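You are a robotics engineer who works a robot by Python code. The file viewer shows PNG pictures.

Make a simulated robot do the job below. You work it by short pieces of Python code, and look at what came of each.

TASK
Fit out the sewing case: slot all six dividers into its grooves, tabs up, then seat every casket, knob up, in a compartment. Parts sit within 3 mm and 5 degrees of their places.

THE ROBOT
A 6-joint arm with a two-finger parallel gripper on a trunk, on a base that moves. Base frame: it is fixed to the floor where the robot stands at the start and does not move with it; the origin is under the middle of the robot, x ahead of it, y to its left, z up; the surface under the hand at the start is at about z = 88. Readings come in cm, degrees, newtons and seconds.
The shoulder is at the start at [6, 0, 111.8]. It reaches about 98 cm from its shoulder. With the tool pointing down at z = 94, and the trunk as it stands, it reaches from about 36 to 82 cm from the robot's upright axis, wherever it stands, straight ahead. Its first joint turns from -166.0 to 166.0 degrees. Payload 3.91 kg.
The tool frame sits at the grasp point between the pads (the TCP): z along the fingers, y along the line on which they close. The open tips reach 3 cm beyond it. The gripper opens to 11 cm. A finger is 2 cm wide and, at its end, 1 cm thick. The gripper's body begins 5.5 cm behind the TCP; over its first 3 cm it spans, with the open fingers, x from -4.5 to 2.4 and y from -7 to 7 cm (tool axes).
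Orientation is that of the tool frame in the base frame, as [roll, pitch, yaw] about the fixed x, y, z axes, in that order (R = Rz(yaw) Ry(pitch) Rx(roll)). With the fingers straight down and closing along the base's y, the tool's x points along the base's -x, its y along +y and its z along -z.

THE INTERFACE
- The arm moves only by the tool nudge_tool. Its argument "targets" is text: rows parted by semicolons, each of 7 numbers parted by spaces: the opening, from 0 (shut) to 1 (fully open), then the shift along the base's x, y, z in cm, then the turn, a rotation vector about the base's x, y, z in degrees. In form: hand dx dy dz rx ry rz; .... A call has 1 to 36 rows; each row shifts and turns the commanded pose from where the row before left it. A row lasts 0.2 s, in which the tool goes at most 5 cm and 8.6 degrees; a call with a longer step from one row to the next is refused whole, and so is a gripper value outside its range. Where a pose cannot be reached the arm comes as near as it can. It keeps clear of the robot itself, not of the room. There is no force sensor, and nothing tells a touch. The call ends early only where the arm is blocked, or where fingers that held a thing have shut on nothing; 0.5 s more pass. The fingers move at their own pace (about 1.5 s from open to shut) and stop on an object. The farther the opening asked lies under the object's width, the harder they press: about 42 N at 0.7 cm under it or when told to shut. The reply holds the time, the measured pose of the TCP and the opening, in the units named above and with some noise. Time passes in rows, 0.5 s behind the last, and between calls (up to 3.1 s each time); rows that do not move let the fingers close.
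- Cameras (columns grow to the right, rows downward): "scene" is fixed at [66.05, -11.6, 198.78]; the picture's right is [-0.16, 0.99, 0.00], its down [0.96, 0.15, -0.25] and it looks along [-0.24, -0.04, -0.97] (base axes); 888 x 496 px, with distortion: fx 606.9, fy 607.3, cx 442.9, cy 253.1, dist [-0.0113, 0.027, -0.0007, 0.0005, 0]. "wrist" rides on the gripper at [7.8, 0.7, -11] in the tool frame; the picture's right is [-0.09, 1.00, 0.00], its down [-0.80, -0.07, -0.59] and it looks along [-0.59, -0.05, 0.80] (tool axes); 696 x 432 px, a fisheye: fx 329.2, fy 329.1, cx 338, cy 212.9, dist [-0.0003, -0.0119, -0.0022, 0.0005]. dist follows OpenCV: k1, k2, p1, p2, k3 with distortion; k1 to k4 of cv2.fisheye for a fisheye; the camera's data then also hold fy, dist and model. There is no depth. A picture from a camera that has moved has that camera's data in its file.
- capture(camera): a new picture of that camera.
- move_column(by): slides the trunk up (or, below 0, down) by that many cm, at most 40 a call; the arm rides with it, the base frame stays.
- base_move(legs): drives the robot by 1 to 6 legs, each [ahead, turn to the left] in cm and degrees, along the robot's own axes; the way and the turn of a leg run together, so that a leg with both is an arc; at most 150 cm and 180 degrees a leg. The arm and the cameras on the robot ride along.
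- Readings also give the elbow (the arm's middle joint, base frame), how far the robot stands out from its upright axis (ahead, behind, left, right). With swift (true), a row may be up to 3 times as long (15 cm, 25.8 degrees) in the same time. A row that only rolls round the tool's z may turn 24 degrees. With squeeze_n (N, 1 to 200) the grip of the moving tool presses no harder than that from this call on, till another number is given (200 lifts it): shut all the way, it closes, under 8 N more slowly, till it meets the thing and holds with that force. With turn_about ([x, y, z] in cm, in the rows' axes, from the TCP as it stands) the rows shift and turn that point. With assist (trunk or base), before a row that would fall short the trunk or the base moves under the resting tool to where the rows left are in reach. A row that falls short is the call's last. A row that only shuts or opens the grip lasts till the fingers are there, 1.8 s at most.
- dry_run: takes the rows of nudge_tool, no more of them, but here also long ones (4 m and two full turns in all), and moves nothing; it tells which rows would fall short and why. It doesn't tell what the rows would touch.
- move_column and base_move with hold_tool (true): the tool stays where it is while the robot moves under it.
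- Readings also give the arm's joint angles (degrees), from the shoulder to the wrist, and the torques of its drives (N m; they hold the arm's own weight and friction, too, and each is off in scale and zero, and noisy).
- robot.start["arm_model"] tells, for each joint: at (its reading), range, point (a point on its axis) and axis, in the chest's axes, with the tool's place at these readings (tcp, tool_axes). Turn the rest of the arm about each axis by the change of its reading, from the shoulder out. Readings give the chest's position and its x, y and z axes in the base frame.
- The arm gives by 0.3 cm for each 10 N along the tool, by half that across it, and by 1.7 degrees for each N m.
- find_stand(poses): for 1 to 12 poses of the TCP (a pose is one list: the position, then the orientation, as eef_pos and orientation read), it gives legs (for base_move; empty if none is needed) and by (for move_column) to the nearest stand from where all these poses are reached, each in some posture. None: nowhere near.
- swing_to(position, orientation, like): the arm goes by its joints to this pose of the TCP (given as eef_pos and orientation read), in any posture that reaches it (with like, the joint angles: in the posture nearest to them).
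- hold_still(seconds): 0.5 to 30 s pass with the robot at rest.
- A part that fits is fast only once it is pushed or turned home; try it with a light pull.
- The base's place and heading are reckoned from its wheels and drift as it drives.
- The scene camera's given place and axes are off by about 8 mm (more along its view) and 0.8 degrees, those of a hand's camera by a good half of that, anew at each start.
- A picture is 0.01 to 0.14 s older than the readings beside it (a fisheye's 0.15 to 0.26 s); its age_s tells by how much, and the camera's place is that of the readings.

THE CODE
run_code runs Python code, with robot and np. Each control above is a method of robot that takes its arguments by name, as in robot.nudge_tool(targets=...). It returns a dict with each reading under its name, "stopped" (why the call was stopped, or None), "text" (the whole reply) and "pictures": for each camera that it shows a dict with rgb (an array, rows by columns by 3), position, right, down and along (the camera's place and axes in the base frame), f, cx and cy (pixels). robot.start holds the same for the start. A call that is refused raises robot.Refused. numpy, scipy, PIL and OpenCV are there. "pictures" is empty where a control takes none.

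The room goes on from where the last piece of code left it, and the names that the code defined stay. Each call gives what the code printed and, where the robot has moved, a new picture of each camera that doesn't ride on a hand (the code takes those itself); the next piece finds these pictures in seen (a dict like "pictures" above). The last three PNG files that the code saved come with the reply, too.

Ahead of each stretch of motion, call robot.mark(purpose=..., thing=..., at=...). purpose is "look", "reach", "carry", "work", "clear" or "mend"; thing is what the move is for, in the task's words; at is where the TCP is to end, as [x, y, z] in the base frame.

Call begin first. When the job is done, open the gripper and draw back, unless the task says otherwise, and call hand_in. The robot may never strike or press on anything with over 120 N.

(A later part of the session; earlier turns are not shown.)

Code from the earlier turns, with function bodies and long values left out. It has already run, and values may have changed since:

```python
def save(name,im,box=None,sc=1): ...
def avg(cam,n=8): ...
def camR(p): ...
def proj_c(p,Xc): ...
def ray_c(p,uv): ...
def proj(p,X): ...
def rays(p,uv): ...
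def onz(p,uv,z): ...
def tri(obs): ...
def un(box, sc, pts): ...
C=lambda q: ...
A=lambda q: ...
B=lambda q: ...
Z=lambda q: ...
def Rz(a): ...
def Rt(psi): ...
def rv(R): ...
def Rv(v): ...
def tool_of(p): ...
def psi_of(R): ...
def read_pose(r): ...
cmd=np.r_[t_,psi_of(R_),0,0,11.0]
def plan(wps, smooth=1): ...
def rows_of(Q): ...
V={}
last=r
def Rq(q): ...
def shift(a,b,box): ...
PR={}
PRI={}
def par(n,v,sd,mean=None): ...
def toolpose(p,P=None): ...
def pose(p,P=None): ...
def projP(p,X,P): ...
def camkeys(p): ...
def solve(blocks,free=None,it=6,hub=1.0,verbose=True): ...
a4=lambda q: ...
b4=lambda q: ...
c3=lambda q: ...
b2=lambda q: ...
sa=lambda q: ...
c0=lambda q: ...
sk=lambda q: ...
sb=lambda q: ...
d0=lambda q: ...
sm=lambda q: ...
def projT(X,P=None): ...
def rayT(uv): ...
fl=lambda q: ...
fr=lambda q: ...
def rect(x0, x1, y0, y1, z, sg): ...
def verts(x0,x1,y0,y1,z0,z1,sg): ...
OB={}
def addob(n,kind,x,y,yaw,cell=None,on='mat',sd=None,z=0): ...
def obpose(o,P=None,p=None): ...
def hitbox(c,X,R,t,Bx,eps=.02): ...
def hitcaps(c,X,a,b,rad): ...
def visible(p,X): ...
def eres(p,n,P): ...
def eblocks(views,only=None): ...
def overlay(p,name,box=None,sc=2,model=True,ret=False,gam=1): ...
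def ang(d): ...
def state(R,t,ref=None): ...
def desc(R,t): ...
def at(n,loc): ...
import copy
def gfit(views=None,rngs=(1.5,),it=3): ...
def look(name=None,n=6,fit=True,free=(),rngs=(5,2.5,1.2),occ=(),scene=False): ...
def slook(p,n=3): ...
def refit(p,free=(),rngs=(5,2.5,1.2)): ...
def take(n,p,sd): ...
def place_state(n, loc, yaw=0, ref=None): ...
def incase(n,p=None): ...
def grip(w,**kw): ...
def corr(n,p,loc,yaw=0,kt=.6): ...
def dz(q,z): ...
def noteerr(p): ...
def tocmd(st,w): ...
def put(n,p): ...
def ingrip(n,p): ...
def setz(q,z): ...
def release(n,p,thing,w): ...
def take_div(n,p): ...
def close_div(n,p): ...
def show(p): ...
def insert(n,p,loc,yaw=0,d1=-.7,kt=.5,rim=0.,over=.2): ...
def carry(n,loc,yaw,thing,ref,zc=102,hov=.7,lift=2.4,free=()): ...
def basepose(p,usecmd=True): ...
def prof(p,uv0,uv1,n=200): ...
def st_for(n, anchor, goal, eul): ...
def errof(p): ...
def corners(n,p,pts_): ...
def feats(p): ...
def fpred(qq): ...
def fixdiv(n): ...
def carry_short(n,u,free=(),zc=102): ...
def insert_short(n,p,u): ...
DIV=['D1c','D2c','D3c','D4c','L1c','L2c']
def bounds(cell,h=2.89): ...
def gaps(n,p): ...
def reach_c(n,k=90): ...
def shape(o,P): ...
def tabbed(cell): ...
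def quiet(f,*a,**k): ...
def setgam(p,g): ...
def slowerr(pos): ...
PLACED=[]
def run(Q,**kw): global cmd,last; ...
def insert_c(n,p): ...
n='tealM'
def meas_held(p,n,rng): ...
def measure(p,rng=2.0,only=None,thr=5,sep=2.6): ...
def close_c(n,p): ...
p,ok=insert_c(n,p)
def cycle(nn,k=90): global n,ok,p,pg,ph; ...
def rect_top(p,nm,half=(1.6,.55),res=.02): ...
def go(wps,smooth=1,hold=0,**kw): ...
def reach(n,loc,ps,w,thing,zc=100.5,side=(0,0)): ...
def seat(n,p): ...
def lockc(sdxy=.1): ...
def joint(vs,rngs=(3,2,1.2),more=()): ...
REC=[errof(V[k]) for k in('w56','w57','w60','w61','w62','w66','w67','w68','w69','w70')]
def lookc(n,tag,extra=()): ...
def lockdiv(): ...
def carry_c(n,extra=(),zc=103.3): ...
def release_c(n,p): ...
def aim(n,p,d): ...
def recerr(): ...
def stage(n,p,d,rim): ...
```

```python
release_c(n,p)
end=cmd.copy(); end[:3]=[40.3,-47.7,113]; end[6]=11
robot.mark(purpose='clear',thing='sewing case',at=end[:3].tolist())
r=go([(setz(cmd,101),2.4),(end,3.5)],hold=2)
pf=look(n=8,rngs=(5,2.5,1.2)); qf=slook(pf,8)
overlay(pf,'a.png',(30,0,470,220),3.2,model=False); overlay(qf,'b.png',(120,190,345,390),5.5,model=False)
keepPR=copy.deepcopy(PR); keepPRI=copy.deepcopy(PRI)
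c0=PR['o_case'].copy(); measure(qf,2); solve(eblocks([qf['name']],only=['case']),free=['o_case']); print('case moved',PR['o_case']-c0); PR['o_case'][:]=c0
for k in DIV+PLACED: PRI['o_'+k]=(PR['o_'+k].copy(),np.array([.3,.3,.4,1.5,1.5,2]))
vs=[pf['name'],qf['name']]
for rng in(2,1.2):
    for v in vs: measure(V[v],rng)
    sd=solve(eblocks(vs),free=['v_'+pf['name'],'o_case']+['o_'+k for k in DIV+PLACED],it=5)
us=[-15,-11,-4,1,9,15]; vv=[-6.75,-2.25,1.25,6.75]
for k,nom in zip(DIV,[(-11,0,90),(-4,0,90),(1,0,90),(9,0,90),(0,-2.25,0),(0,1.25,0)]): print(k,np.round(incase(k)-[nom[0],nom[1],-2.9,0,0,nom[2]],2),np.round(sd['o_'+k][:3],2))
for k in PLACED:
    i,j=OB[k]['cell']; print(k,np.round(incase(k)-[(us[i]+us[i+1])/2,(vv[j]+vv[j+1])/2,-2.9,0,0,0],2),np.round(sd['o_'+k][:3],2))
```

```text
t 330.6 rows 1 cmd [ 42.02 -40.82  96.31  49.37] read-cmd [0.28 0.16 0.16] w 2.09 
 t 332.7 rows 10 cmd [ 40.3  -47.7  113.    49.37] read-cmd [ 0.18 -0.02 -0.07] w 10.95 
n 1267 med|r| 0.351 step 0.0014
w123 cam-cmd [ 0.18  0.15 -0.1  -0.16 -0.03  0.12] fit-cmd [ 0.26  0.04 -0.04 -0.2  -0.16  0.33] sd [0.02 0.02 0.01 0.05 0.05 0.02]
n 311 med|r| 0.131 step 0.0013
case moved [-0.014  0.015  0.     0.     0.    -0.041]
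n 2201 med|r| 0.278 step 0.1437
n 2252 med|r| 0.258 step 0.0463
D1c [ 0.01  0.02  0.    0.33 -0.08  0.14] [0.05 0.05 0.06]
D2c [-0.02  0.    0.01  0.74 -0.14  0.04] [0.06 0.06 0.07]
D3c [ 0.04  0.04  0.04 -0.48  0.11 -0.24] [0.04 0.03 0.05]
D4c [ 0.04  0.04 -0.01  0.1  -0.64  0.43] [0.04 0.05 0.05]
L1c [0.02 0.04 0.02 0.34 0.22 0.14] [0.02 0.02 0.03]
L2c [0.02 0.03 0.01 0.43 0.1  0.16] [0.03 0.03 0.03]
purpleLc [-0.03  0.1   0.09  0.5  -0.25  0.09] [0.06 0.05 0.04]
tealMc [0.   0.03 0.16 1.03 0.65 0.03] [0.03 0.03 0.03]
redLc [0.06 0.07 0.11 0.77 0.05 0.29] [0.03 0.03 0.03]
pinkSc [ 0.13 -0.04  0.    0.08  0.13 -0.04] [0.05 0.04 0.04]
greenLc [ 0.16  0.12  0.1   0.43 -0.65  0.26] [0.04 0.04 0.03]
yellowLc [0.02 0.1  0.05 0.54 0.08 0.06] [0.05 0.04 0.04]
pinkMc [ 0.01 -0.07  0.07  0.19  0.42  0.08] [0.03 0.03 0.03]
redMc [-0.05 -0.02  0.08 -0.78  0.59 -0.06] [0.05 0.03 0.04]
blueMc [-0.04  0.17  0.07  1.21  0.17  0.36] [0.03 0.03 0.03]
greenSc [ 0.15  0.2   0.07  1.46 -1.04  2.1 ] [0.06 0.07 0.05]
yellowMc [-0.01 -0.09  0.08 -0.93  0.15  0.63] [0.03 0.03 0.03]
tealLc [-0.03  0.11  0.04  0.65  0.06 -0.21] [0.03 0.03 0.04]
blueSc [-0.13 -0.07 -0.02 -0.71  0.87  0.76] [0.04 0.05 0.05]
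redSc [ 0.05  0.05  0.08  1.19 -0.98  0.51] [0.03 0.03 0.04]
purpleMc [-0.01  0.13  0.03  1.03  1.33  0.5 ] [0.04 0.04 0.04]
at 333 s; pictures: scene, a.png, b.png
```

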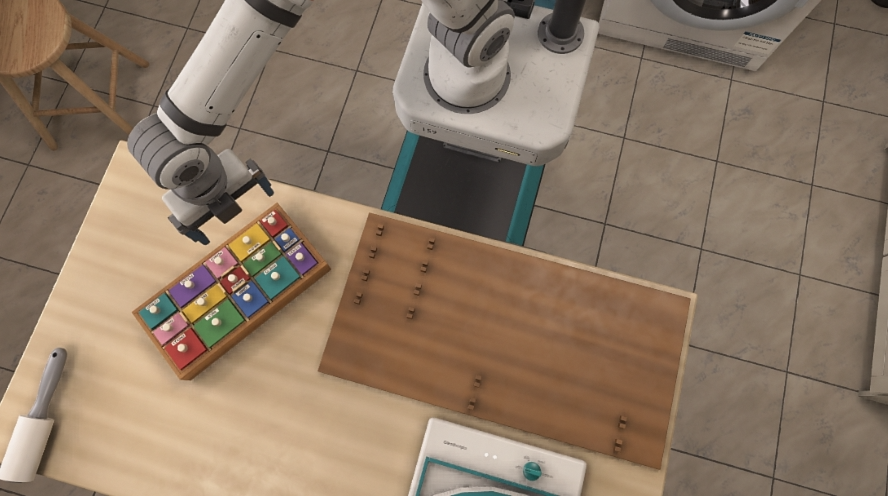

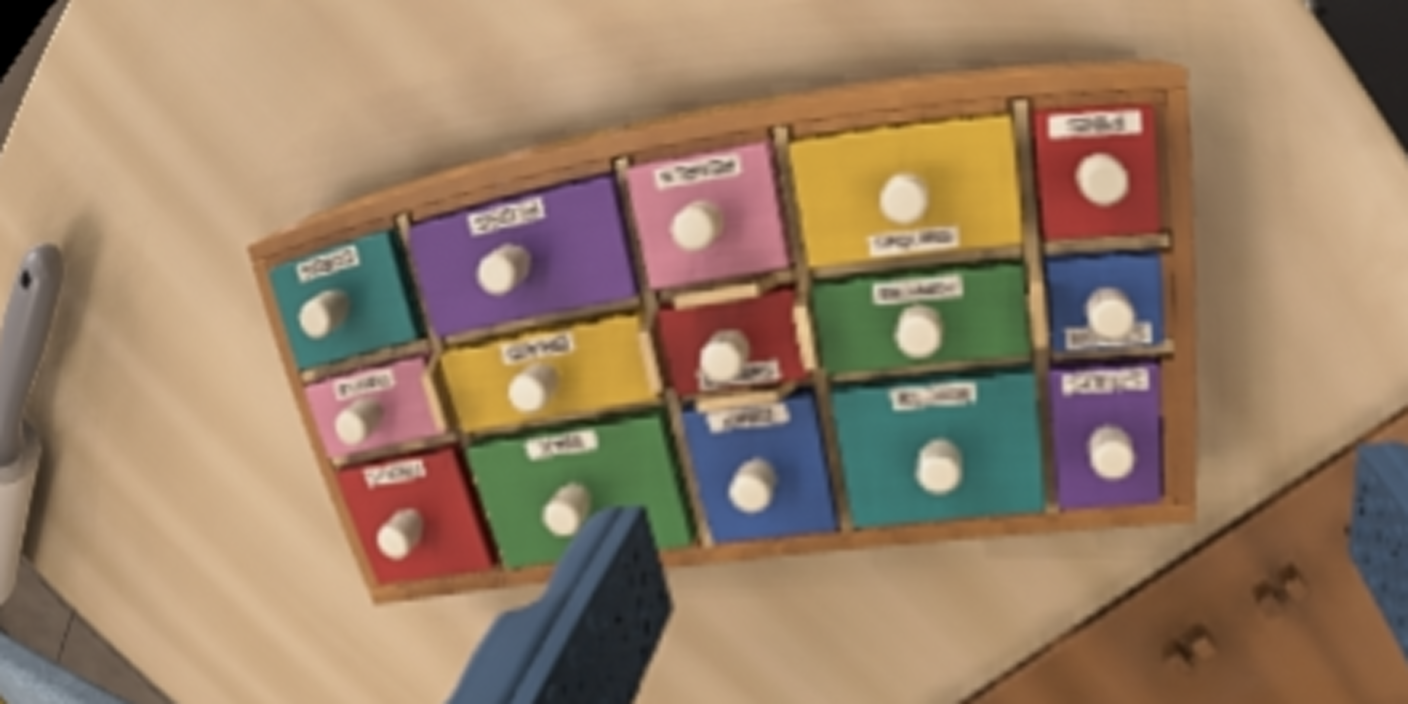

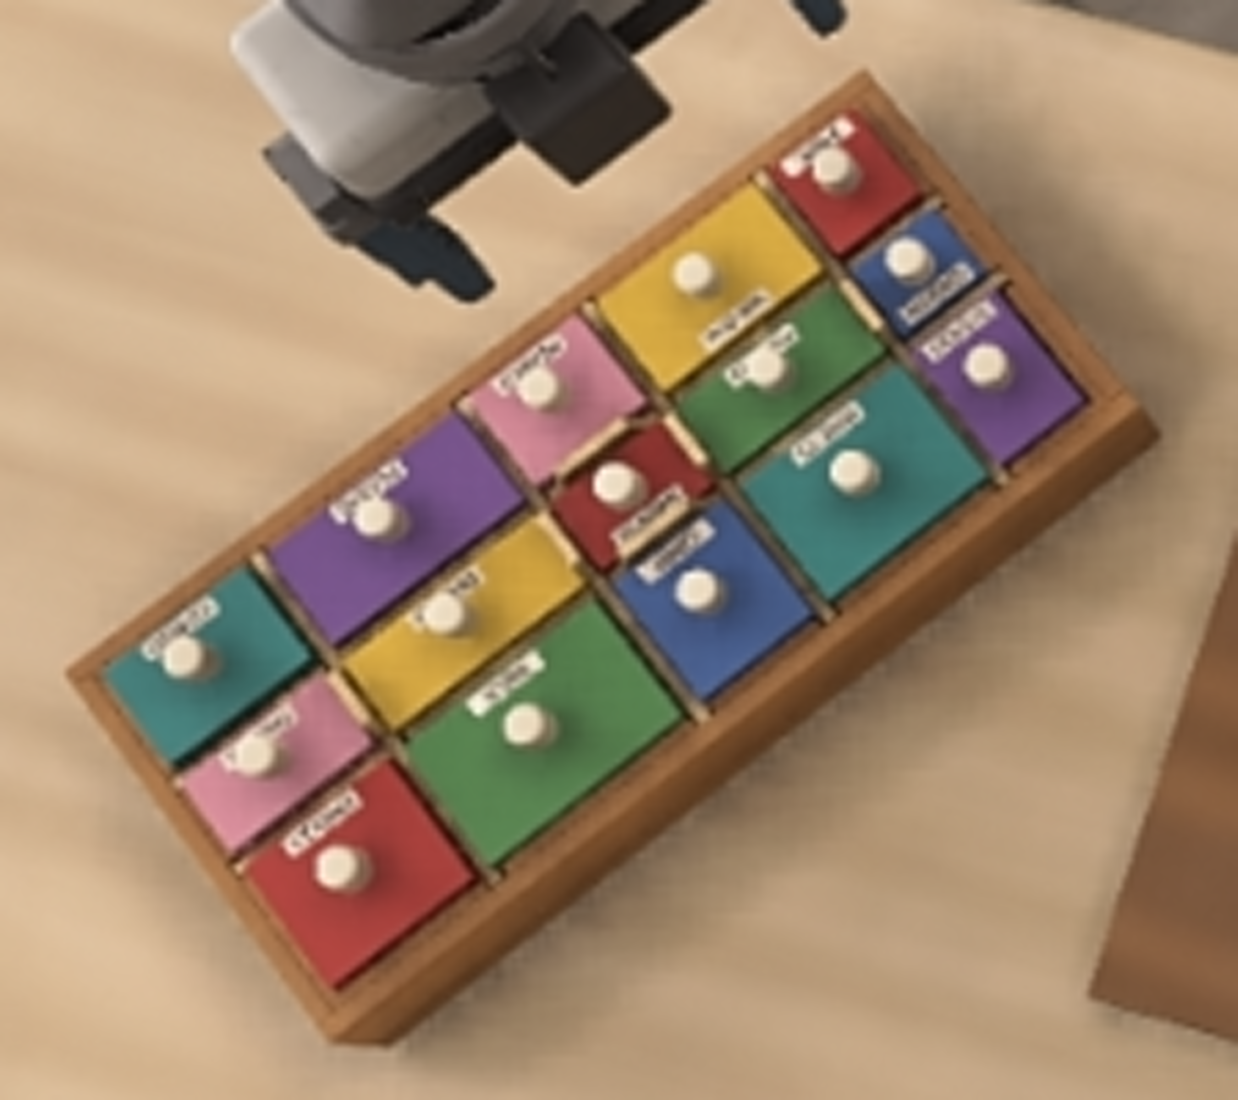

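Request:
hand_in()

```text
Handed in.
```

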